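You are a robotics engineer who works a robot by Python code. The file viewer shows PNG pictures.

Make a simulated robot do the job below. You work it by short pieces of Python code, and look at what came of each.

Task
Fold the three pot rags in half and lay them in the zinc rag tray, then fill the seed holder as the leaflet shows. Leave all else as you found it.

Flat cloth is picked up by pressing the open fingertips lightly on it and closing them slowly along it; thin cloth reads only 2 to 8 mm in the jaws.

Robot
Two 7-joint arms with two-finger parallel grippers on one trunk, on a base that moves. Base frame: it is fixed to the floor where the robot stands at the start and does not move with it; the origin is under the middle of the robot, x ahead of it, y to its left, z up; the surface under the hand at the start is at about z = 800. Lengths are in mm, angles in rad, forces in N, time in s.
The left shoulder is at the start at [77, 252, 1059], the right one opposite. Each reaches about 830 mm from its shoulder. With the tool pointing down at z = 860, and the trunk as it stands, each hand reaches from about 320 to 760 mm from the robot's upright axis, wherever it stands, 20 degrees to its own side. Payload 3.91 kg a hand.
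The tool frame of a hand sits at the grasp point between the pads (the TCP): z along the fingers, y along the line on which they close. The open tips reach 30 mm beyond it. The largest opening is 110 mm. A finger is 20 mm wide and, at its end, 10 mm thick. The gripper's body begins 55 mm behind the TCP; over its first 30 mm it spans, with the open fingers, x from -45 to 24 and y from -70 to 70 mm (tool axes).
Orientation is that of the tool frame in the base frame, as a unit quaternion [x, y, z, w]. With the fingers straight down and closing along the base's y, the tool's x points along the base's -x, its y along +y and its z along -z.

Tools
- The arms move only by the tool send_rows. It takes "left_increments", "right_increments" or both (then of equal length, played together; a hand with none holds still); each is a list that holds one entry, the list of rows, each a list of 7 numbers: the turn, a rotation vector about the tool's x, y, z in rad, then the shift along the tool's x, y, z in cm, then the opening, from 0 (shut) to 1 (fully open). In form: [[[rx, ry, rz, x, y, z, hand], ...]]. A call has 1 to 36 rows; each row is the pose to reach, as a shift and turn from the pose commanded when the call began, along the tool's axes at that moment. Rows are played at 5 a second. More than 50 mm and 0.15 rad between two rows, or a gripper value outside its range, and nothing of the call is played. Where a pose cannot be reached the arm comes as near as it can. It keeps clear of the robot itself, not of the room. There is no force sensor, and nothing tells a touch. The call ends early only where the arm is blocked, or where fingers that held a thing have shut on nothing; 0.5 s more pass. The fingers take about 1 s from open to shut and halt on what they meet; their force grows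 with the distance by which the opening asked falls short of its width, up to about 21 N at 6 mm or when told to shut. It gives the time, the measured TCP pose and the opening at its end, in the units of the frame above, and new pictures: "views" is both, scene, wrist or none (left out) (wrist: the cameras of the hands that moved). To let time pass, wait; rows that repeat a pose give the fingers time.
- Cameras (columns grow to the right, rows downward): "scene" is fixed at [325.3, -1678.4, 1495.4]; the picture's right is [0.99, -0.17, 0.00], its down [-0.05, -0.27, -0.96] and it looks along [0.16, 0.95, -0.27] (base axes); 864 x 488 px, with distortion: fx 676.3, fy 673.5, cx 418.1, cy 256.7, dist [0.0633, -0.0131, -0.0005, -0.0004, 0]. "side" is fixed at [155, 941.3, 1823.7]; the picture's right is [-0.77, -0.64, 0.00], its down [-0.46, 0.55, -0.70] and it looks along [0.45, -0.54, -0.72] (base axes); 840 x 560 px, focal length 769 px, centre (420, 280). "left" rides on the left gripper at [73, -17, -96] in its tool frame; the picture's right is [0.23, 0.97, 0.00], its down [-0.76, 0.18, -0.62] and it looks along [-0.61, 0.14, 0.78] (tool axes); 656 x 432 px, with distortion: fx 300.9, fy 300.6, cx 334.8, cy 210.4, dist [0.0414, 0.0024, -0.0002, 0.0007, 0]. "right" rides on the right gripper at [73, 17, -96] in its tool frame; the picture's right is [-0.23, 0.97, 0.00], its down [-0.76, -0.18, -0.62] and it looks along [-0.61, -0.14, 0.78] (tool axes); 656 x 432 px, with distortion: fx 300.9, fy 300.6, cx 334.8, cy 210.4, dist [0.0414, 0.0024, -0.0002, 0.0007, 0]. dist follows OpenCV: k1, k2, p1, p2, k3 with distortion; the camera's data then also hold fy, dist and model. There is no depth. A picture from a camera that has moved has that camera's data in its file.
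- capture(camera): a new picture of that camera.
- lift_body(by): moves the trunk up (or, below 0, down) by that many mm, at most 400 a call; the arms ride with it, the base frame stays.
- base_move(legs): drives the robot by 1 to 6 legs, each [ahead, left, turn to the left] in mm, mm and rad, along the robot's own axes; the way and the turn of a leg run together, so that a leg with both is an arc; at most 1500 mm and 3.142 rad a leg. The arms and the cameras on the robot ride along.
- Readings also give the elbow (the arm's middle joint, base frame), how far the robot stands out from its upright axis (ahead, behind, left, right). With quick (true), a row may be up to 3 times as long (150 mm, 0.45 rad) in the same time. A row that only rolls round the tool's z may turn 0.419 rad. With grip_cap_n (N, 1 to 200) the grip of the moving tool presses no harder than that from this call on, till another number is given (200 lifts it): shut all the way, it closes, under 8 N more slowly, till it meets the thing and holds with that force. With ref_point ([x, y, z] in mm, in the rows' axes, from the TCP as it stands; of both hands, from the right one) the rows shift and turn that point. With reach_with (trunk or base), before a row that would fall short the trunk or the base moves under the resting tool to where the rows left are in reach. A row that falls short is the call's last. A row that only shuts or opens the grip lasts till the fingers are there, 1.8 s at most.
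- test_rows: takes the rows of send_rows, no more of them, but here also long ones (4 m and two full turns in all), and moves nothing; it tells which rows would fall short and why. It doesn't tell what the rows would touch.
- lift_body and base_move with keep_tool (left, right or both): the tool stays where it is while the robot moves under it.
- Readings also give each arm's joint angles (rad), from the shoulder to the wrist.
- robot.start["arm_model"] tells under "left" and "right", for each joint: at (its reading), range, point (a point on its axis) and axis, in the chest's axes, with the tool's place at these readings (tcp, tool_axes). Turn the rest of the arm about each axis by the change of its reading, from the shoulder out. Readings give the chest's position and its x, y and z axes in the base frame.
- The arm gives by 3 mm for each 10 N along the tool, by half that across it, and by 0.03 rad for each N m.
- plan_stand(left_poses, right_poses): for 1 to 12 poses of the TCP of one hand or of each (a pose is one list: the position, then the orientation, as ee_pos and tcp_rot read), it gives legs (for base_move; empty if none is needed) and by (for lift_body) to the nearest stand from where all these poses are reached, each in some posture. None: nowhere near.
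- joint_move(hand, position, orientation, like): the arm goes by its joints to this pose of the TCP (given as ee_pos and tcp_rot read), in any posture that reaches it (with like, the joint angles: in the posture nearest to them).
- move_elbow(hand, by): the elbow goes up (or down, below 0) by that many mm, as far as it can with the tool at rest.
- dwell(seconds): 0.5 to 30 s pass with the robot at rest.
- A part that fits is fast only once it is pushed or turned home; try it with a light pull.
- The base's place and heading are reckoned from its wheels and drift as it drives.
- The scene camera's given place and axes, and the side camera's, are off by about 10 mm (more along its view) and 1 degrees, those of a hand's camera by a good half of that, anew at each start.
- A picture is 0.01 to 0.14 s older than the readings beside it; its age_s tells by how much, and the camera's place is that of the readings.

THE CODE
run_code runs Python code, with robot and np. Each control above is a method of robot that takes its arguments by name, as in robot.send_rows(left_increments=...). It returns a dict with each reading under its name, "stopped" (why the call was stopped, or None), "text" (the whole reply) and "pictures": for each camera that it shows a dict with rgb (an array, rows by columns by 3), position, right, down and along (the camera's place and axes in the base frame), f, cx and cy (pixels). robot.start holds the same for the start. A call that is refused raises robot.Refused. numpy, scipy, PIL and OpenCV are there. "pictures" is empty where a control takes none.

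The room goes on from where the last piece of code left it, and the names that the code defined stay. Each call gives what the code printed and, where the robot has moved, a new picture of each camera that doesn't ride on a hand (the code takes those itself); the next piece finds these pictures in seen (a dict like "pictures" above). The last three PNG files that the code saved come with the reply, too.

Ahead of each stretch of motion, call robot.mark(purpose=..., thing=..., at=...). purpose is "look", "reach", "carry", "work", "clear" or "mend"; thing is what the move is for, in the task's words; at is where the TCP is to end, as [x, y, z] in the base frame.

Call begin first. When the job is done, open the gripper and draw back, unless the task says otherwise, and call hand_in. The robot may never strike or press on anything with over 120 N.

Request:
begin()

```text
The code runs in /workdir/runs/start0.
time: 0.0
left_ee_pos: [452.0, 260.7, 1021.2]
left_tcp_rot: [-0.002, 1.0, -0.004, 0.002]
left_gripper_width: 110.1
left_joint angles: [2.138, 0.901, -1.084, 1.972, -1.365, 2.009, -2.019]
left_elbow: [304.9, 496.0, 1072.9]
right_ee_pos: [448.8, -169.5, 1062.6]
right_tcp_rot: [-0.004, 1.0, 0.002, -0.002]
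right_gripper_width: 110.1
right_joint angles: [2.29, 0.642, -1.152, 1.876, -1.272, 2.009, -1.822]
right_elbow: [354.9, -429.1, 1114.0]
trunk travel left (down, up): [-321.0, 193.0]
robot x, y, heading: [-2.9, 1.2, 0.003]
stands out: [500.0, 310.0, 570.0, 500.0]
chest position: [60.5, -0.0, 1069.4]
chest axes: [[0.8438, 0.0, -0.5367], [0.0, 1.0, 0.0], [0.5367, 0.0, 0.8438]]
at 0 s; pictures: scene, side
```

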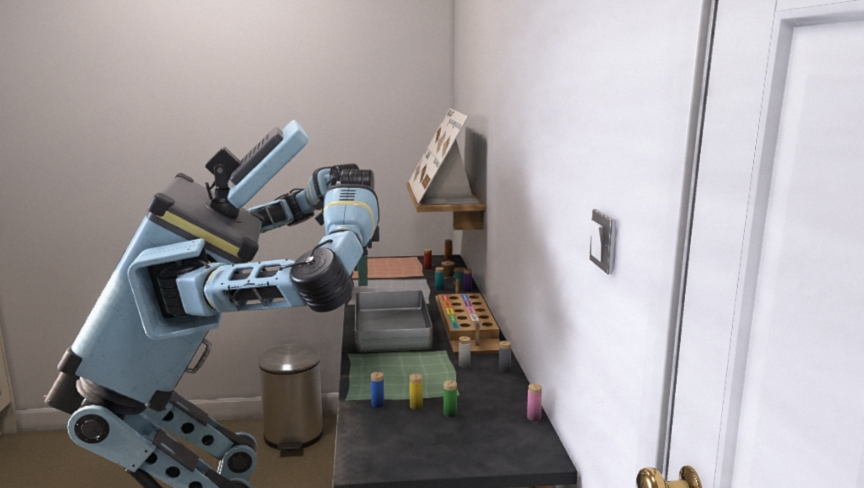

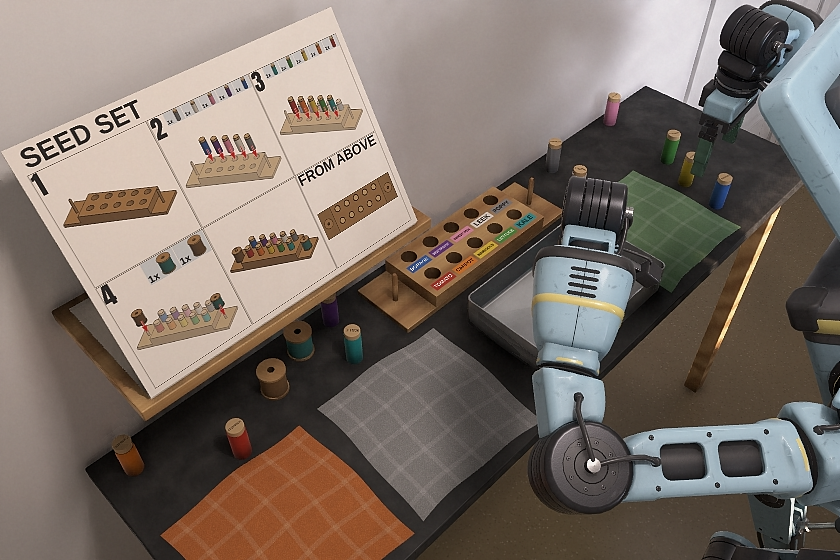

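```python
from PIL import Image
import cv2, json
print(robot.start.keys())
P={}
for c in ['scene','side','left','right']:
    r=robot.capture(camera=c)
    p=r['pictures'][c]; P[c]=p
    print(c,{k:v for k,v in p.items() if k!='rgb'})
    Image.fromarray(p['rgb']).save(f'{c}0.png')
print(robot.start['arm_model'])
print(robot.start['text'])
import os; print(os.getcwd())
```

```text
dict_keys(['stopped', 'text', 'time', 'left_ee_pos', 'left_tcp_rot', 'left_gripper_width', 'left_joint angles', 'left_elbow', 'right_ee_pos', 'right_tcp_rot', 'right_gripper_width', 'right_joint angles', 'right_elbow', 'trunk travel left (down, up)', 'robot x, y, heading', 'stands out', 'chest position', 'chest axes', 'pictures', 'arm_model'])
scene {'position': array([  325.3, -1678.4,  1495.4]), 'right': array([ 0.9855, -0.1697,  0.    ]), 'down': array([-0.0462, -0.2685, -0.9622]), 'along': array([ 0.1632,  0.9482, -0.2724]), 'f': 676.3, 'cx': 418.1, 'cy': 256.7, 'fy': 673.5, 'dist': array([ 0.0633, -0.0131, -0.0005, -0.0004,  0.    ]), 'model': 'radial', 'age_s': 0.078}
side {'position': array([ 155. ,  941.3, 1823.7]), 'right': array([-0.7708, -0.6371,  0.    ]), 'down': array([-0.4557,  0.5514, -0.6988]), 'along': array([ 0.4452, -0.5386, -0.7153]), 'f': 769.3, 'cx': 420.0, 'cy': 280.0, 'age_s': 0.033}
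left {'position': array([ 378.9,  243.9, 1116.7]), 'right': array([-0.2302,  0.9731, -0.0084]), 'down': array([0.7589, 0.1848, 0.6244]), 'along': array([ 0.6092,  0.1374, -0.781 ]), 'f': 300.9, 'cx': 334.8, 'cy': 210.4, 'fy': 300.6, 'dist': array([ 0.0414,  0.0024, -0.0002,  0.0007,  0.    ]), 'model': 'radial', 'age_s': 0.024}
right {'position': array([ 377.5, -154.3, 1158.2]), 'right': array([0.22  , 0.9755, 0.0029]), 'down': array([ 0.765 , -0.1744,  0.6201]), 'along': array([ 0.6054, -0.1341, -0.7846]), 'f': 300.9, 'cx': 334.8, 'cy': 210.4, 'fy': 300.6, 'dist': array([ 0.0414,  0.0024, -0.0002,  0.0007,  0.    ]), 'model': 'radial', 'age_s': 0.039}
{'left': {'at': [2.13803, 0.89989, -1.08315, 1.97187, -1.36572, 2.00835, -2.01865], 'range': [[-1.15192, 2.96706], [-0.40143, 2.56563], [-2.56563, 2.56563], [0.03491, 2.51327], [-2.86234, 2.86234], [-2.00713, 2.00713], [-3.00197, 3.00197]], 'point': [[20.0, 182.0, 0.0], [20.0, 252.0, 0.0], [72.3, 330.2, 33.4], [204.4, 496.2, 134.2], [232.7, 431.6, 209.0], [253.8, 262.1, 329.2], [283.5, 261.7, 282.9]], 'axis': [[0.0, -1.0, 0.0], [-0.5373, 0.0, 0.8434], [-0.5243, -0.7833, -0.334], [0.7842, -0.2913, -0.5478], [-0.1007, 0.8114, -0.5757], [0.7591, 0.4367, 0.4827], [-0.5398, 0.0079, 0.8418]], 'slides': [False, False, False, False, False, False, False], 'tcp': [356.3, 260.6, 169.3], 'tool_axes': [[-0.8418, -0.0041, -0.5398], [0.0008, 1.0, -0.0089], [0.5398, -0.0079, -0.8418]]}, 'right': {'at': [2.28987, 0.64176, -1.15192, 1.87623, -1.27269, 2.008, -1.82125], 'range': [[-1.15192, 2.96706], [-0.40143, 2.56563], [-2.56563, 2.56563], [0.03491, 2.51327], [-2.86234, 2.86234], [-2.00713, 2.00713], [-3.00197, 3.00197]], 'point': [[20.0, -182.0, 0.0], [20.0, -252.0, 0.0], [80.2, -311.8, 52.7], [224.9, -429.2, 195.6], [239.1, -353.5, 263.6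], [229.8, -170.1, 363.1], [259.2, -169.9, 316.6]], 'axis': [[0.0, -1.0, 0.0], [0.6587, 0.0, -0.7524], [0.6027, -0.5986, 0.5277], [-0.7849, -0.3258, 0.527], [-0.0444, 0.878, 0.4767], [-0.8213, 0.2396, -0.5178], [0.5341, 0.0037, -0.8454]], 'slides': [False, False, False, False, False, False, False], 'tcp': [331.3, -169.4, 202.5], 'tool_axes': [[-0.8454, -0.0085, -0.5341], [-0.0092, 1.0, -0.0014], [0.5341, 0.0037, -0.8454]]}}
time: 0.0
left_ee_pos: [452.0, 260.7, 1021.2]
left_tcp_rot: [-0.002, 1.0, -0.004, 0.002]
left_gripper_width: 110.1
left_joint angles: [2.138, 0.901, -1.084, 1.972, -1.365, 2.009, -2.019]
left_elbow: [304.9, 496.0, 1072.9]
right_ee_pos: [448.8, -169.5, 1062.6]
right_tcp_rot: [-0.004, 1.0, 0.002, -0.002]
right_gripper_width: 110.1
right_joint angles: [2.29, 0.642, -1.152, 1.876, -1.272, 2.009, -1.822]
right_elbow: [354.9, -429.1, 1114.0]
trunk travel left (down, up): [-321.0, 193.0]
robot x, y, heading: [-2.9, 1.2, 0.003]
stands out: [500.0, 310.0, 570.0, 500.0]
chest position: [60.5, -0.0, 1069.4]
chest axes: [[0.8438, 0.0, -0.5367], [0.0, 1.0, 0.0], [0.5367, 0.0, 0.8438]]
/workdir/runs/start0
at 0 s; pictures: side0.png, left0.png, right0.png
```

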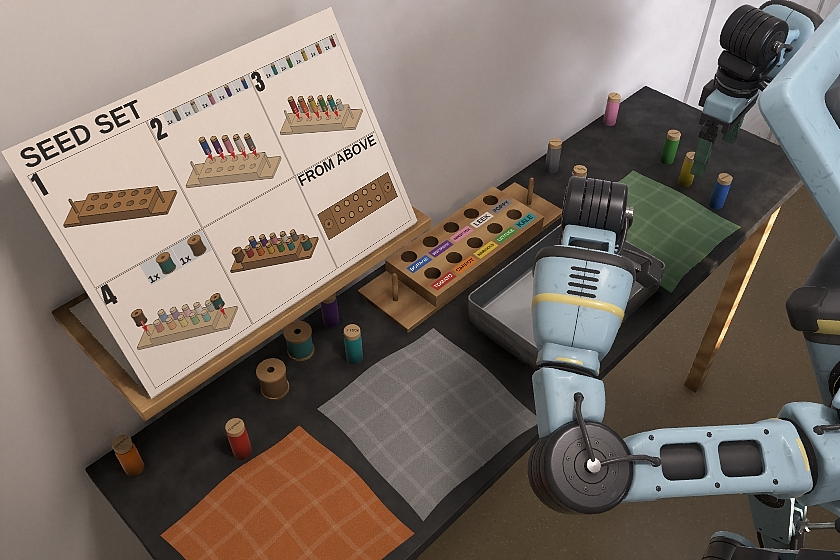

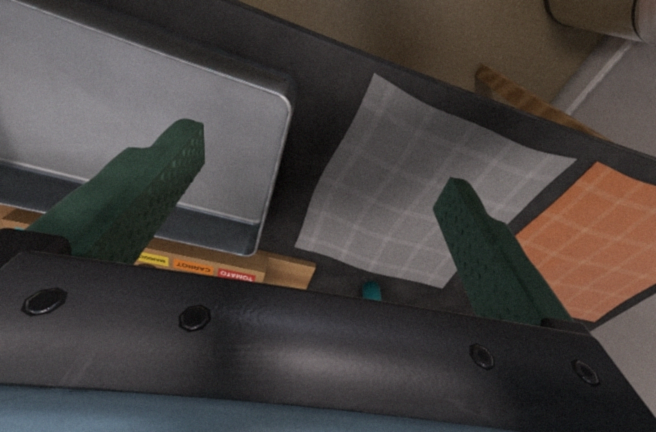

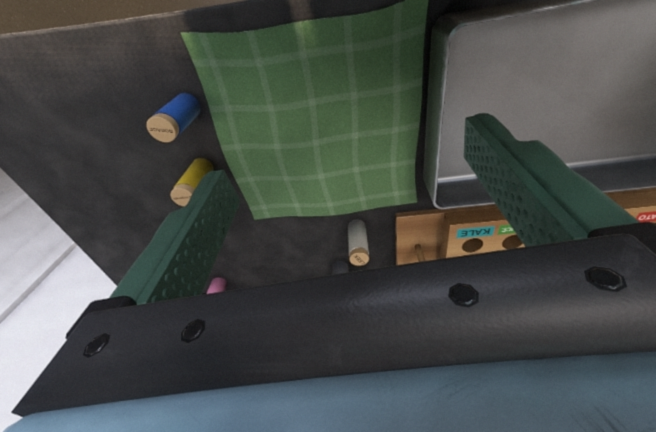

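```python
def crop(img,box,s,name):
    if isinstance(img,dict): img=img['rgb']
    im=Image.fromarray(img).crop(box); im=im.resize((int(im.width*s),int(im.height*s)),Image.LANCZOS); im.save(name); return im
# rectify leaflet
src=np.float32([[2,152],[331,7],[417,222],[152,398]])
W,H=1600,1100
M=cv2.getPerspectiveTransform(src,np.float32([[0,0],[W,0],[W,H],[0,H]]))
# average several captures
st=[robot.capture(camera='side')['pictures']['side']['rgb'].astype(float) for i in range(6)]
side_avg=np.mean(st,0).astype(np.uint8)
Image.fromarray(cv2.warpPerspective(side_avg,M,(W,H),flags=cv2.INTER_CUBIC)).save('leaf.png')
crop(side_avg,(340,150,620,350),5,'holder.png')
crop(P['scene'],(320,230,580,440),5,'sc.png')
```

```text
at 0 s; pictures: leaf.png, holder.png, sc.png
```

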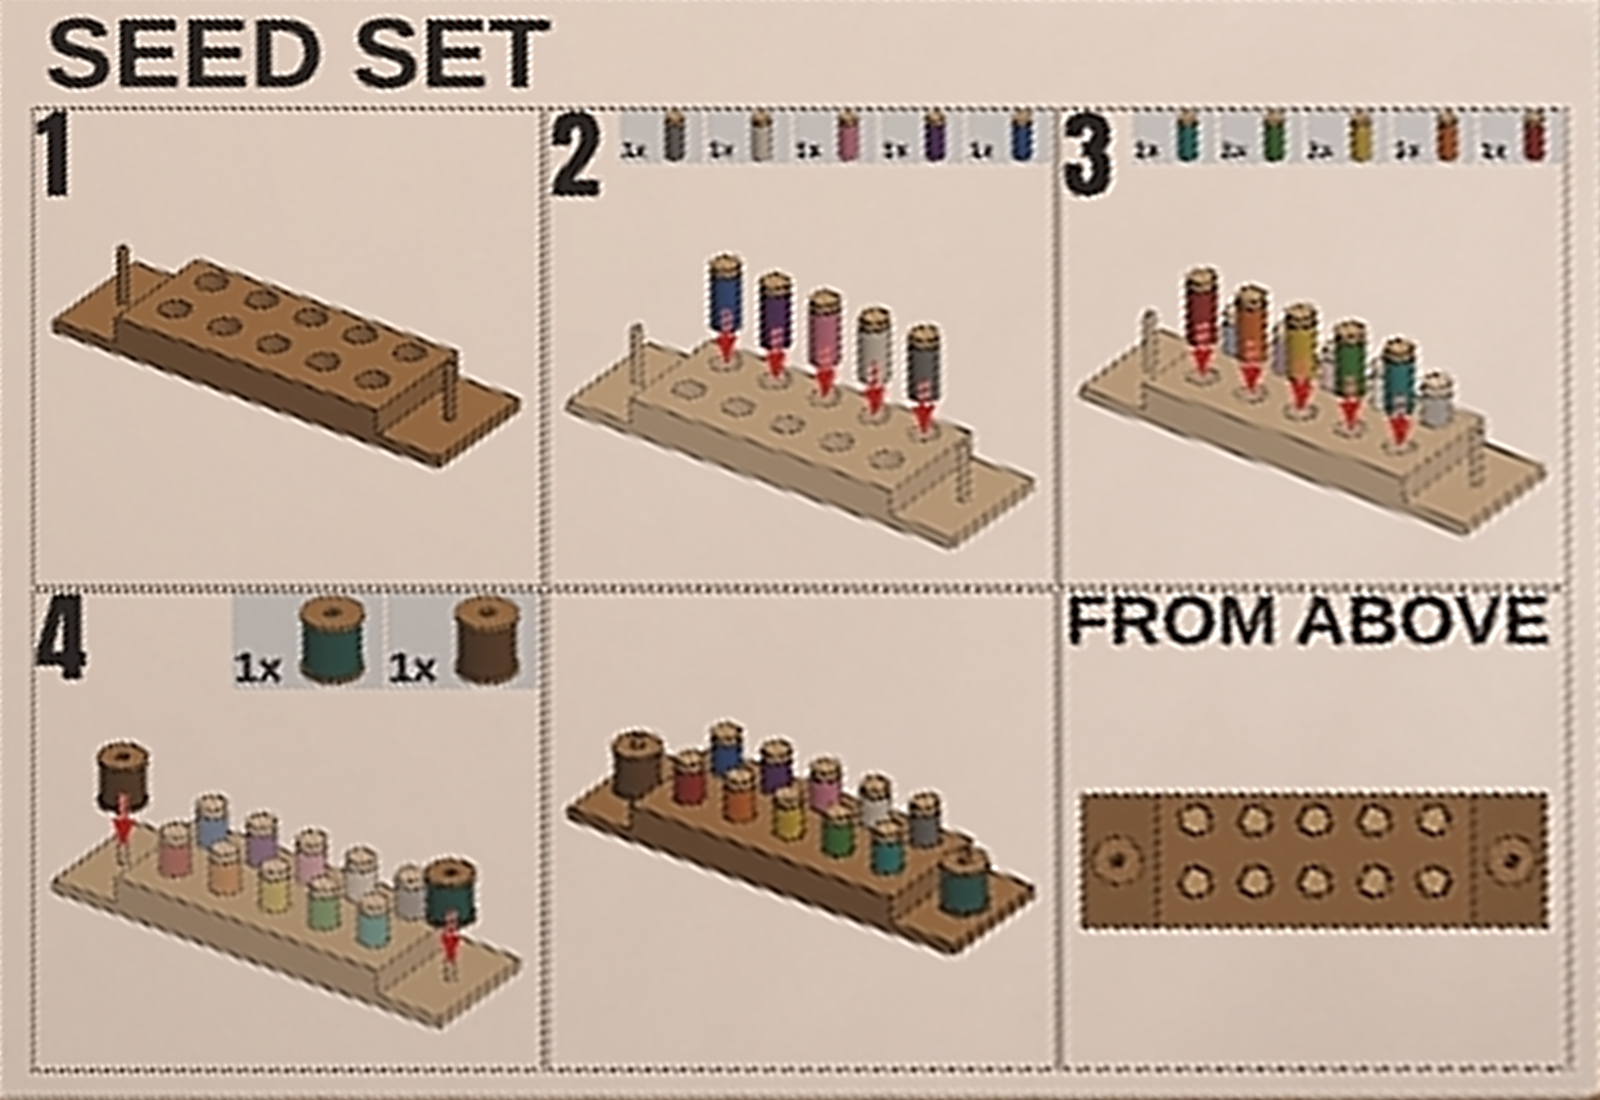

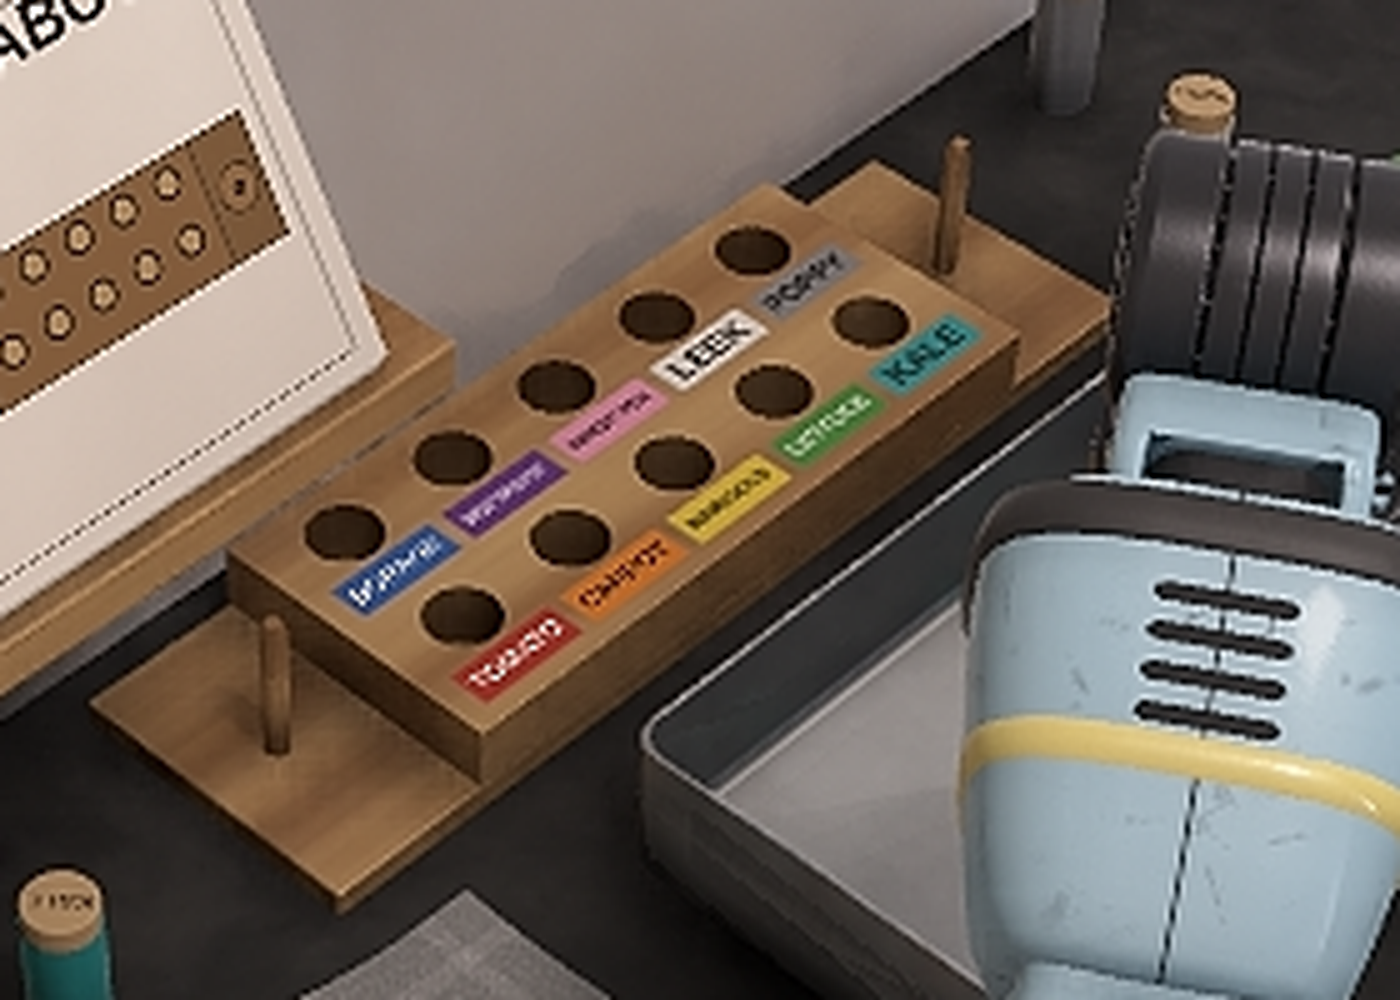

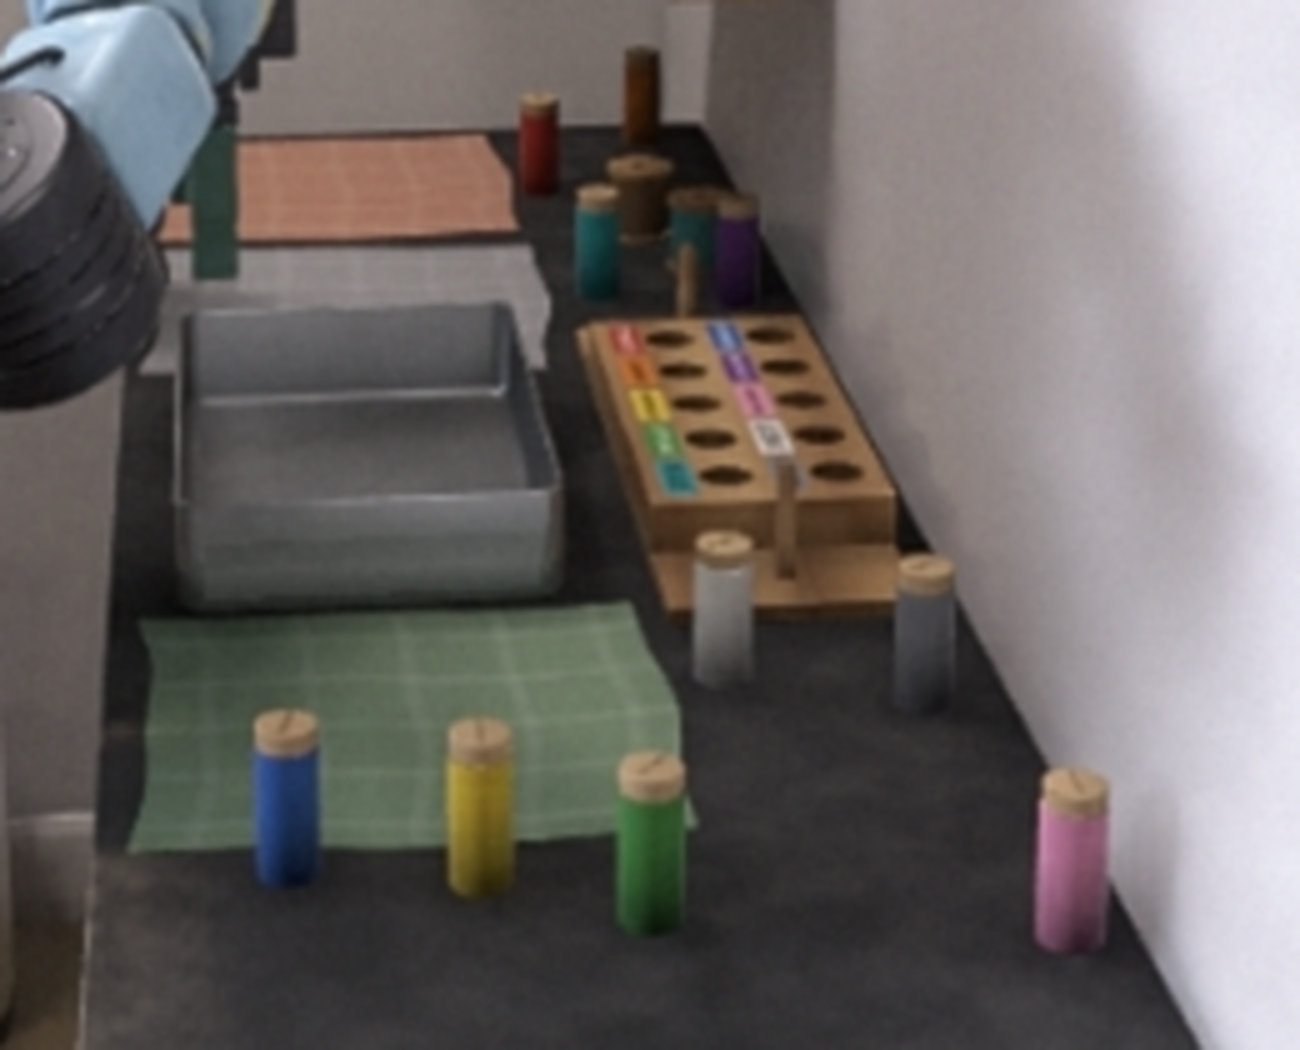

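```python
from scipy.spatial.transform import Rotation as Rot
from PIL import ImageDraw
def camK(p):
    return np.array([[p['f'],0,p['cx']],[0,p.get('fy',p['f']),p['cy']],[0,0,1.]]), np.array(p.get('dist',np.zeros(5)),float)
def camR(p):
    R=np.array([p['right'],p['down'],p['along']],float).T
    u,s,vt=np.linalg.svd(R); return u@vt
def ray(p,uv):
    K,d=camK(p); n=cv2.undistortPoints(np.array([[uv]],float),K,d)[0,0]
    v=camR(p)@np.array([n[0],n[1],1]); return np.array(p['position'],float),v/np.linalg.norm(v)
def onz(p,uv,z):
    o,v=ray(p,uv); return o+v*(z-o[2])/v[2]
def proj(p,X):
    K,d=camK(p); X=np.atleast_2d(np.array(X,float)); Xc=(X-p['position'])@camR(p)
    return cv2.projectPoints(Xc,np.zeros(3),np.zeros(3),K,d)[0][:,0]
def tri(obs):
    A=np.zeros((3,3));b=np.zeros(3)
    for p,uv in obs:
        o,v=ray(p,uv); M=np.eye(3)-np.outer(v,v); A+=M;b+=M@o
    X=np.linalg.solve(A,b); return X,[np.round(proj(p,X)[0]-uv,1) for p,uv in obs]
def gcrop(img,box,s,name,step=20,pts=None,gain=1.0):
    if isinstance(img,dict): img=img['rgb']
    if gain!=1: img=(255*np.clip((img/255.)**(1/gain),0,1)).astype(np.uint8)
    im=Image.fromarray(img).crop(box); im=im.resize((int(im.width*s),int(im.height*s)),Image.BICUBIC)
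    d=ImageDraw.Draw(im)
    x0,y0,x1,y1=box
    for x in range((x0//step+1)*step,x1,step):
        X=(x+.5-x0)*s; d.line([(X,0),(X,8)],fill=(255,255,0)); d.text((X-8,9),str(x),fill=(255,255,0))
        for y in range((y0//step+1)*step,y1,step):
            Y=(y+.5-y0)*s; d.line([(X-2,Y),(X+2,Y)],fill=(0,255,255)); d.line([(X,Y-2),(X,Y+2)],fill=(0,255,255))
    for y in range((y0//step+1)*step,y1,step):
        Y=(y+.5-y0)*s; d.line([(0,Y),(8,Y)],fill=(255,255,0)); d.text((10,Y-5),str(y),fill=(255,255,0))
    if pts is not None:
        for u,v in pts:
            X=(u+.5-x0)*s;Y=(v+.5-y0)*s; d.ellipse([X-2,Y-2,X+2,Y+2],outline=(255,0,0))
    im.save(name)
def avgcap(c,n=6):
    ps=[robot.capture(camera=c)['pictures'][c] for i in range(n)]
    p=dict(ps[-1]); p['rgb']=np.mean([q['rgb'].astype(float) for q in ps],0).round().astype(np.uint8); return p
A0={c:avgcap(c) for c in ['scene','side','left','right']}
gcrop(A0['side'],(60,280,440,560),4,'a.png',gain=1.3)
gcrop(A0['side'],(340,170,660,410),5,'b.png',gain=1.3)
gcrop(A0['side'],(520,70,820,310),5,'c.png',gain=1.3)
```

```text
at 0 s; pictures: a.png, b.png, c.png
```

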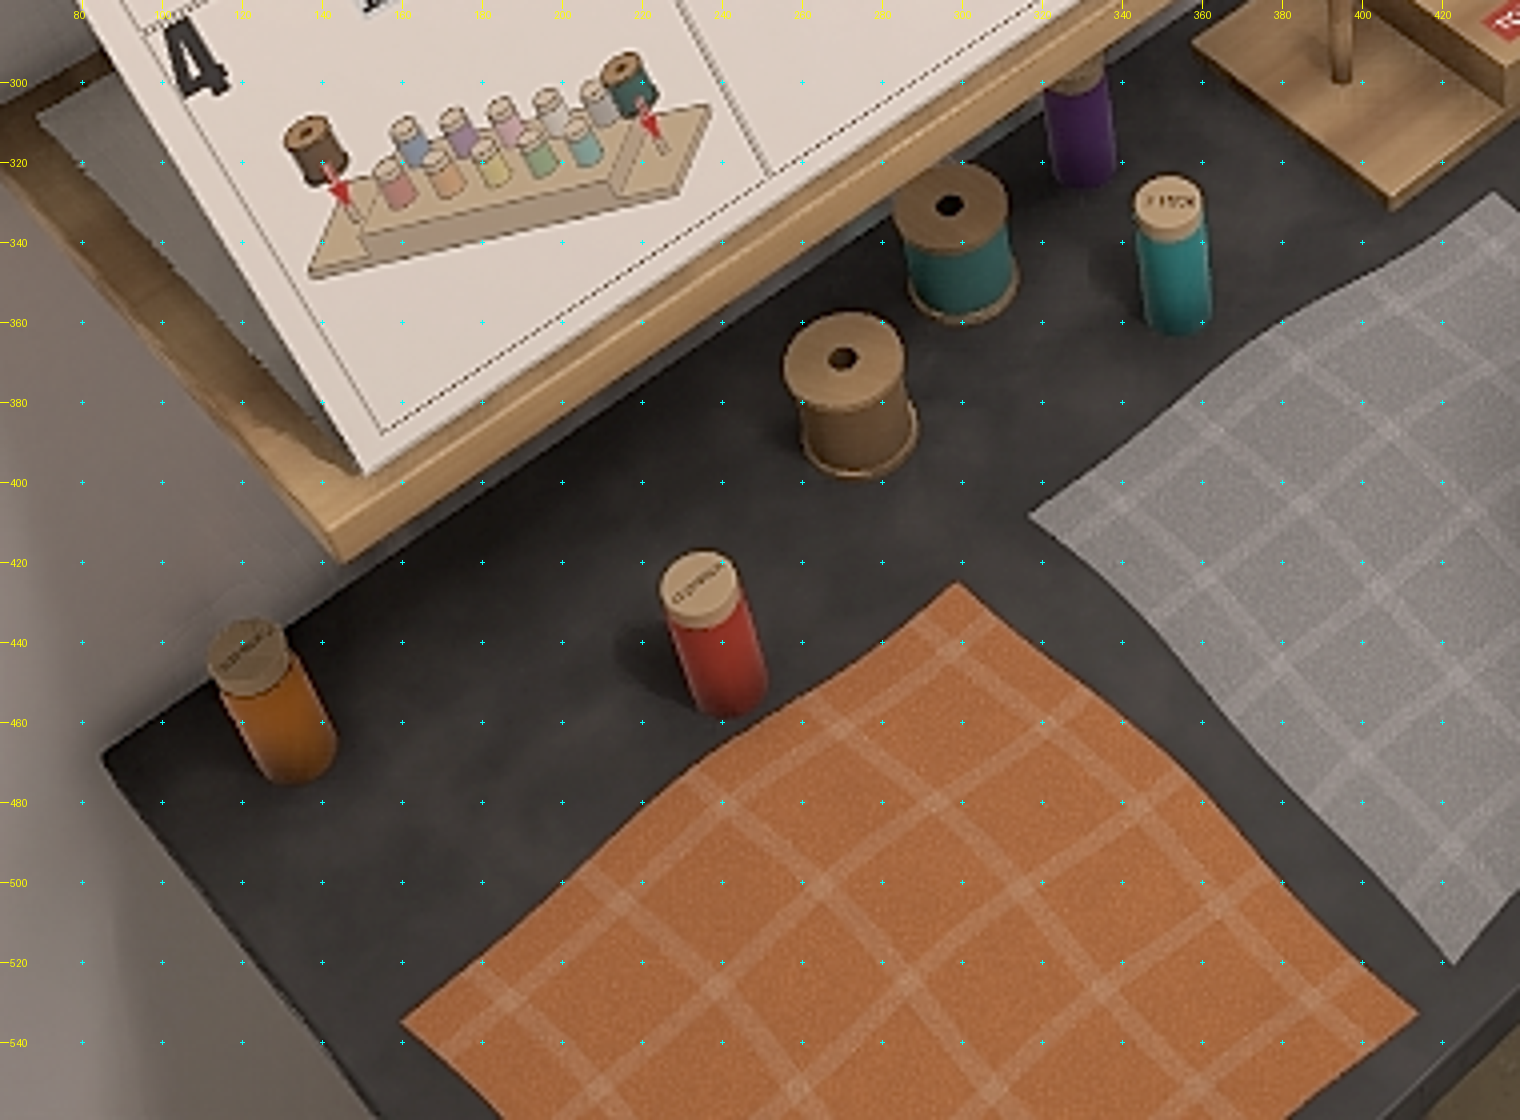

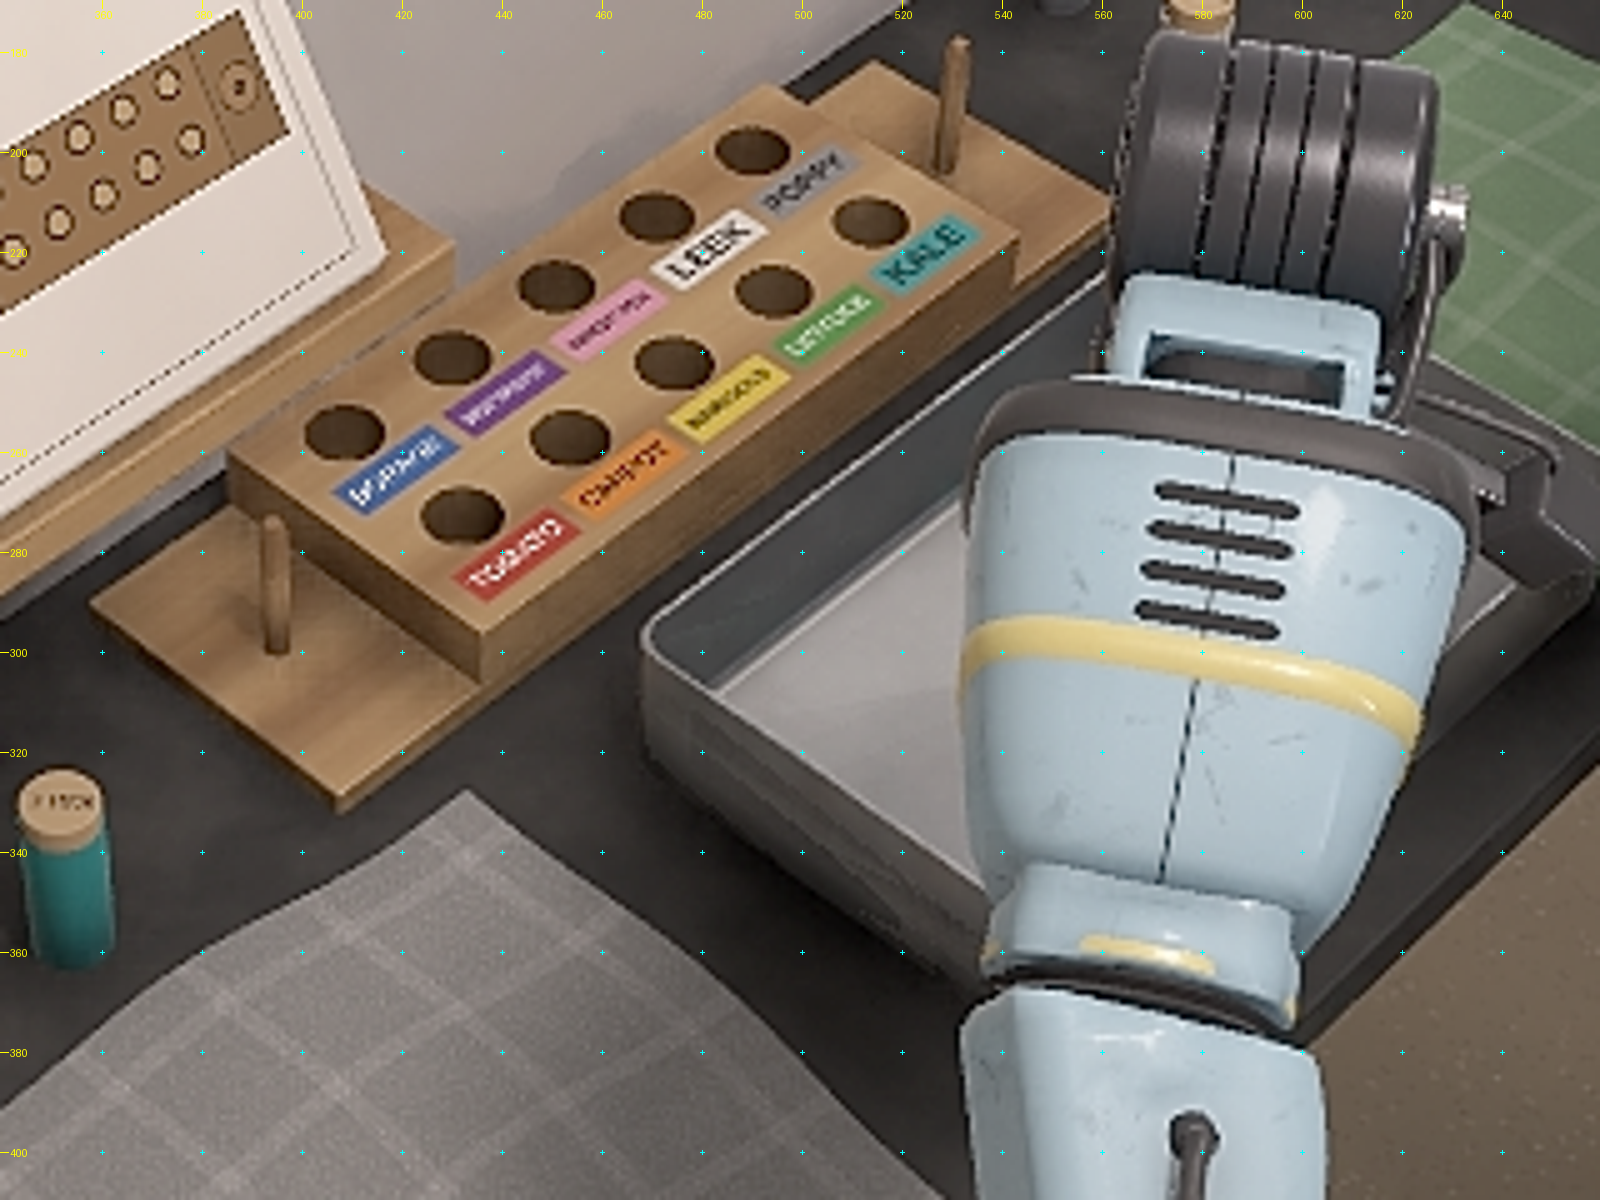

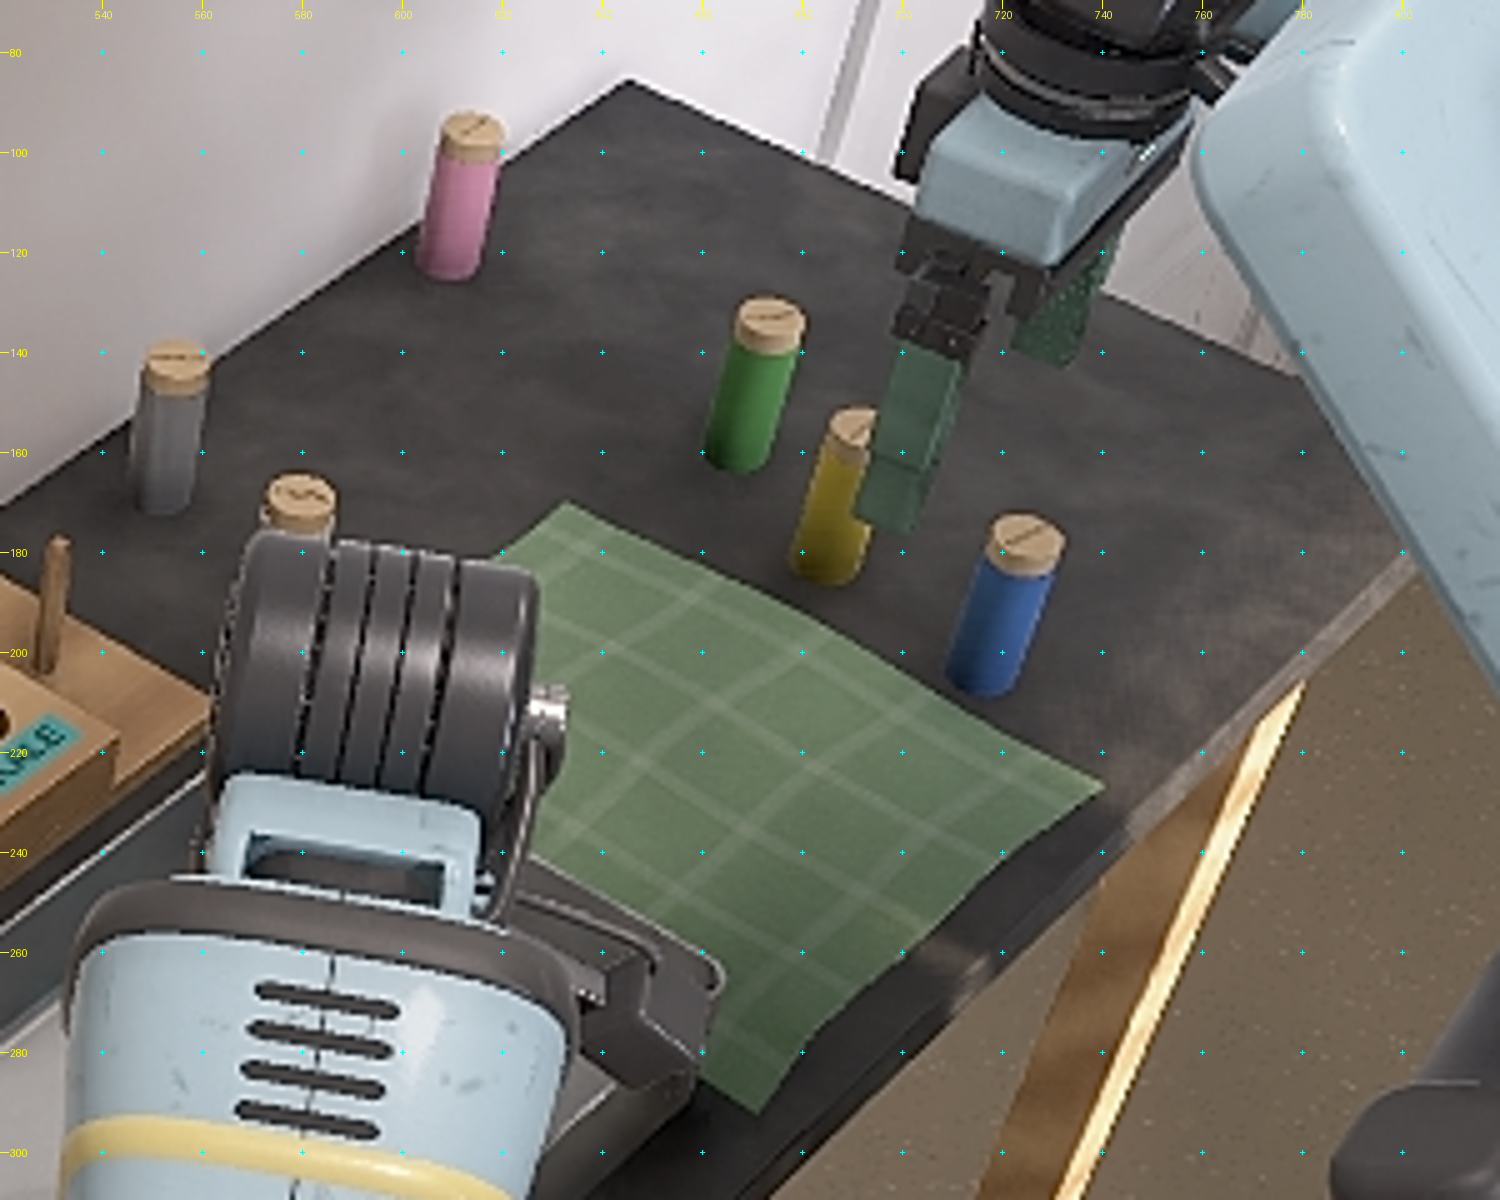

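```python
gcrop(A0['scene'],(330,230,590,440),6,'a.png',step=10,gain=1.3)
gcrop(A0['left'],(0,0,656,340),2.5,'b.png',gain=1.4)
gcrop(A0['right'],(0,0,656,340),2.5,'c.png',gain=1.4)
```

```text
at 0 s; pictures: a.png, b.png, c.png
```

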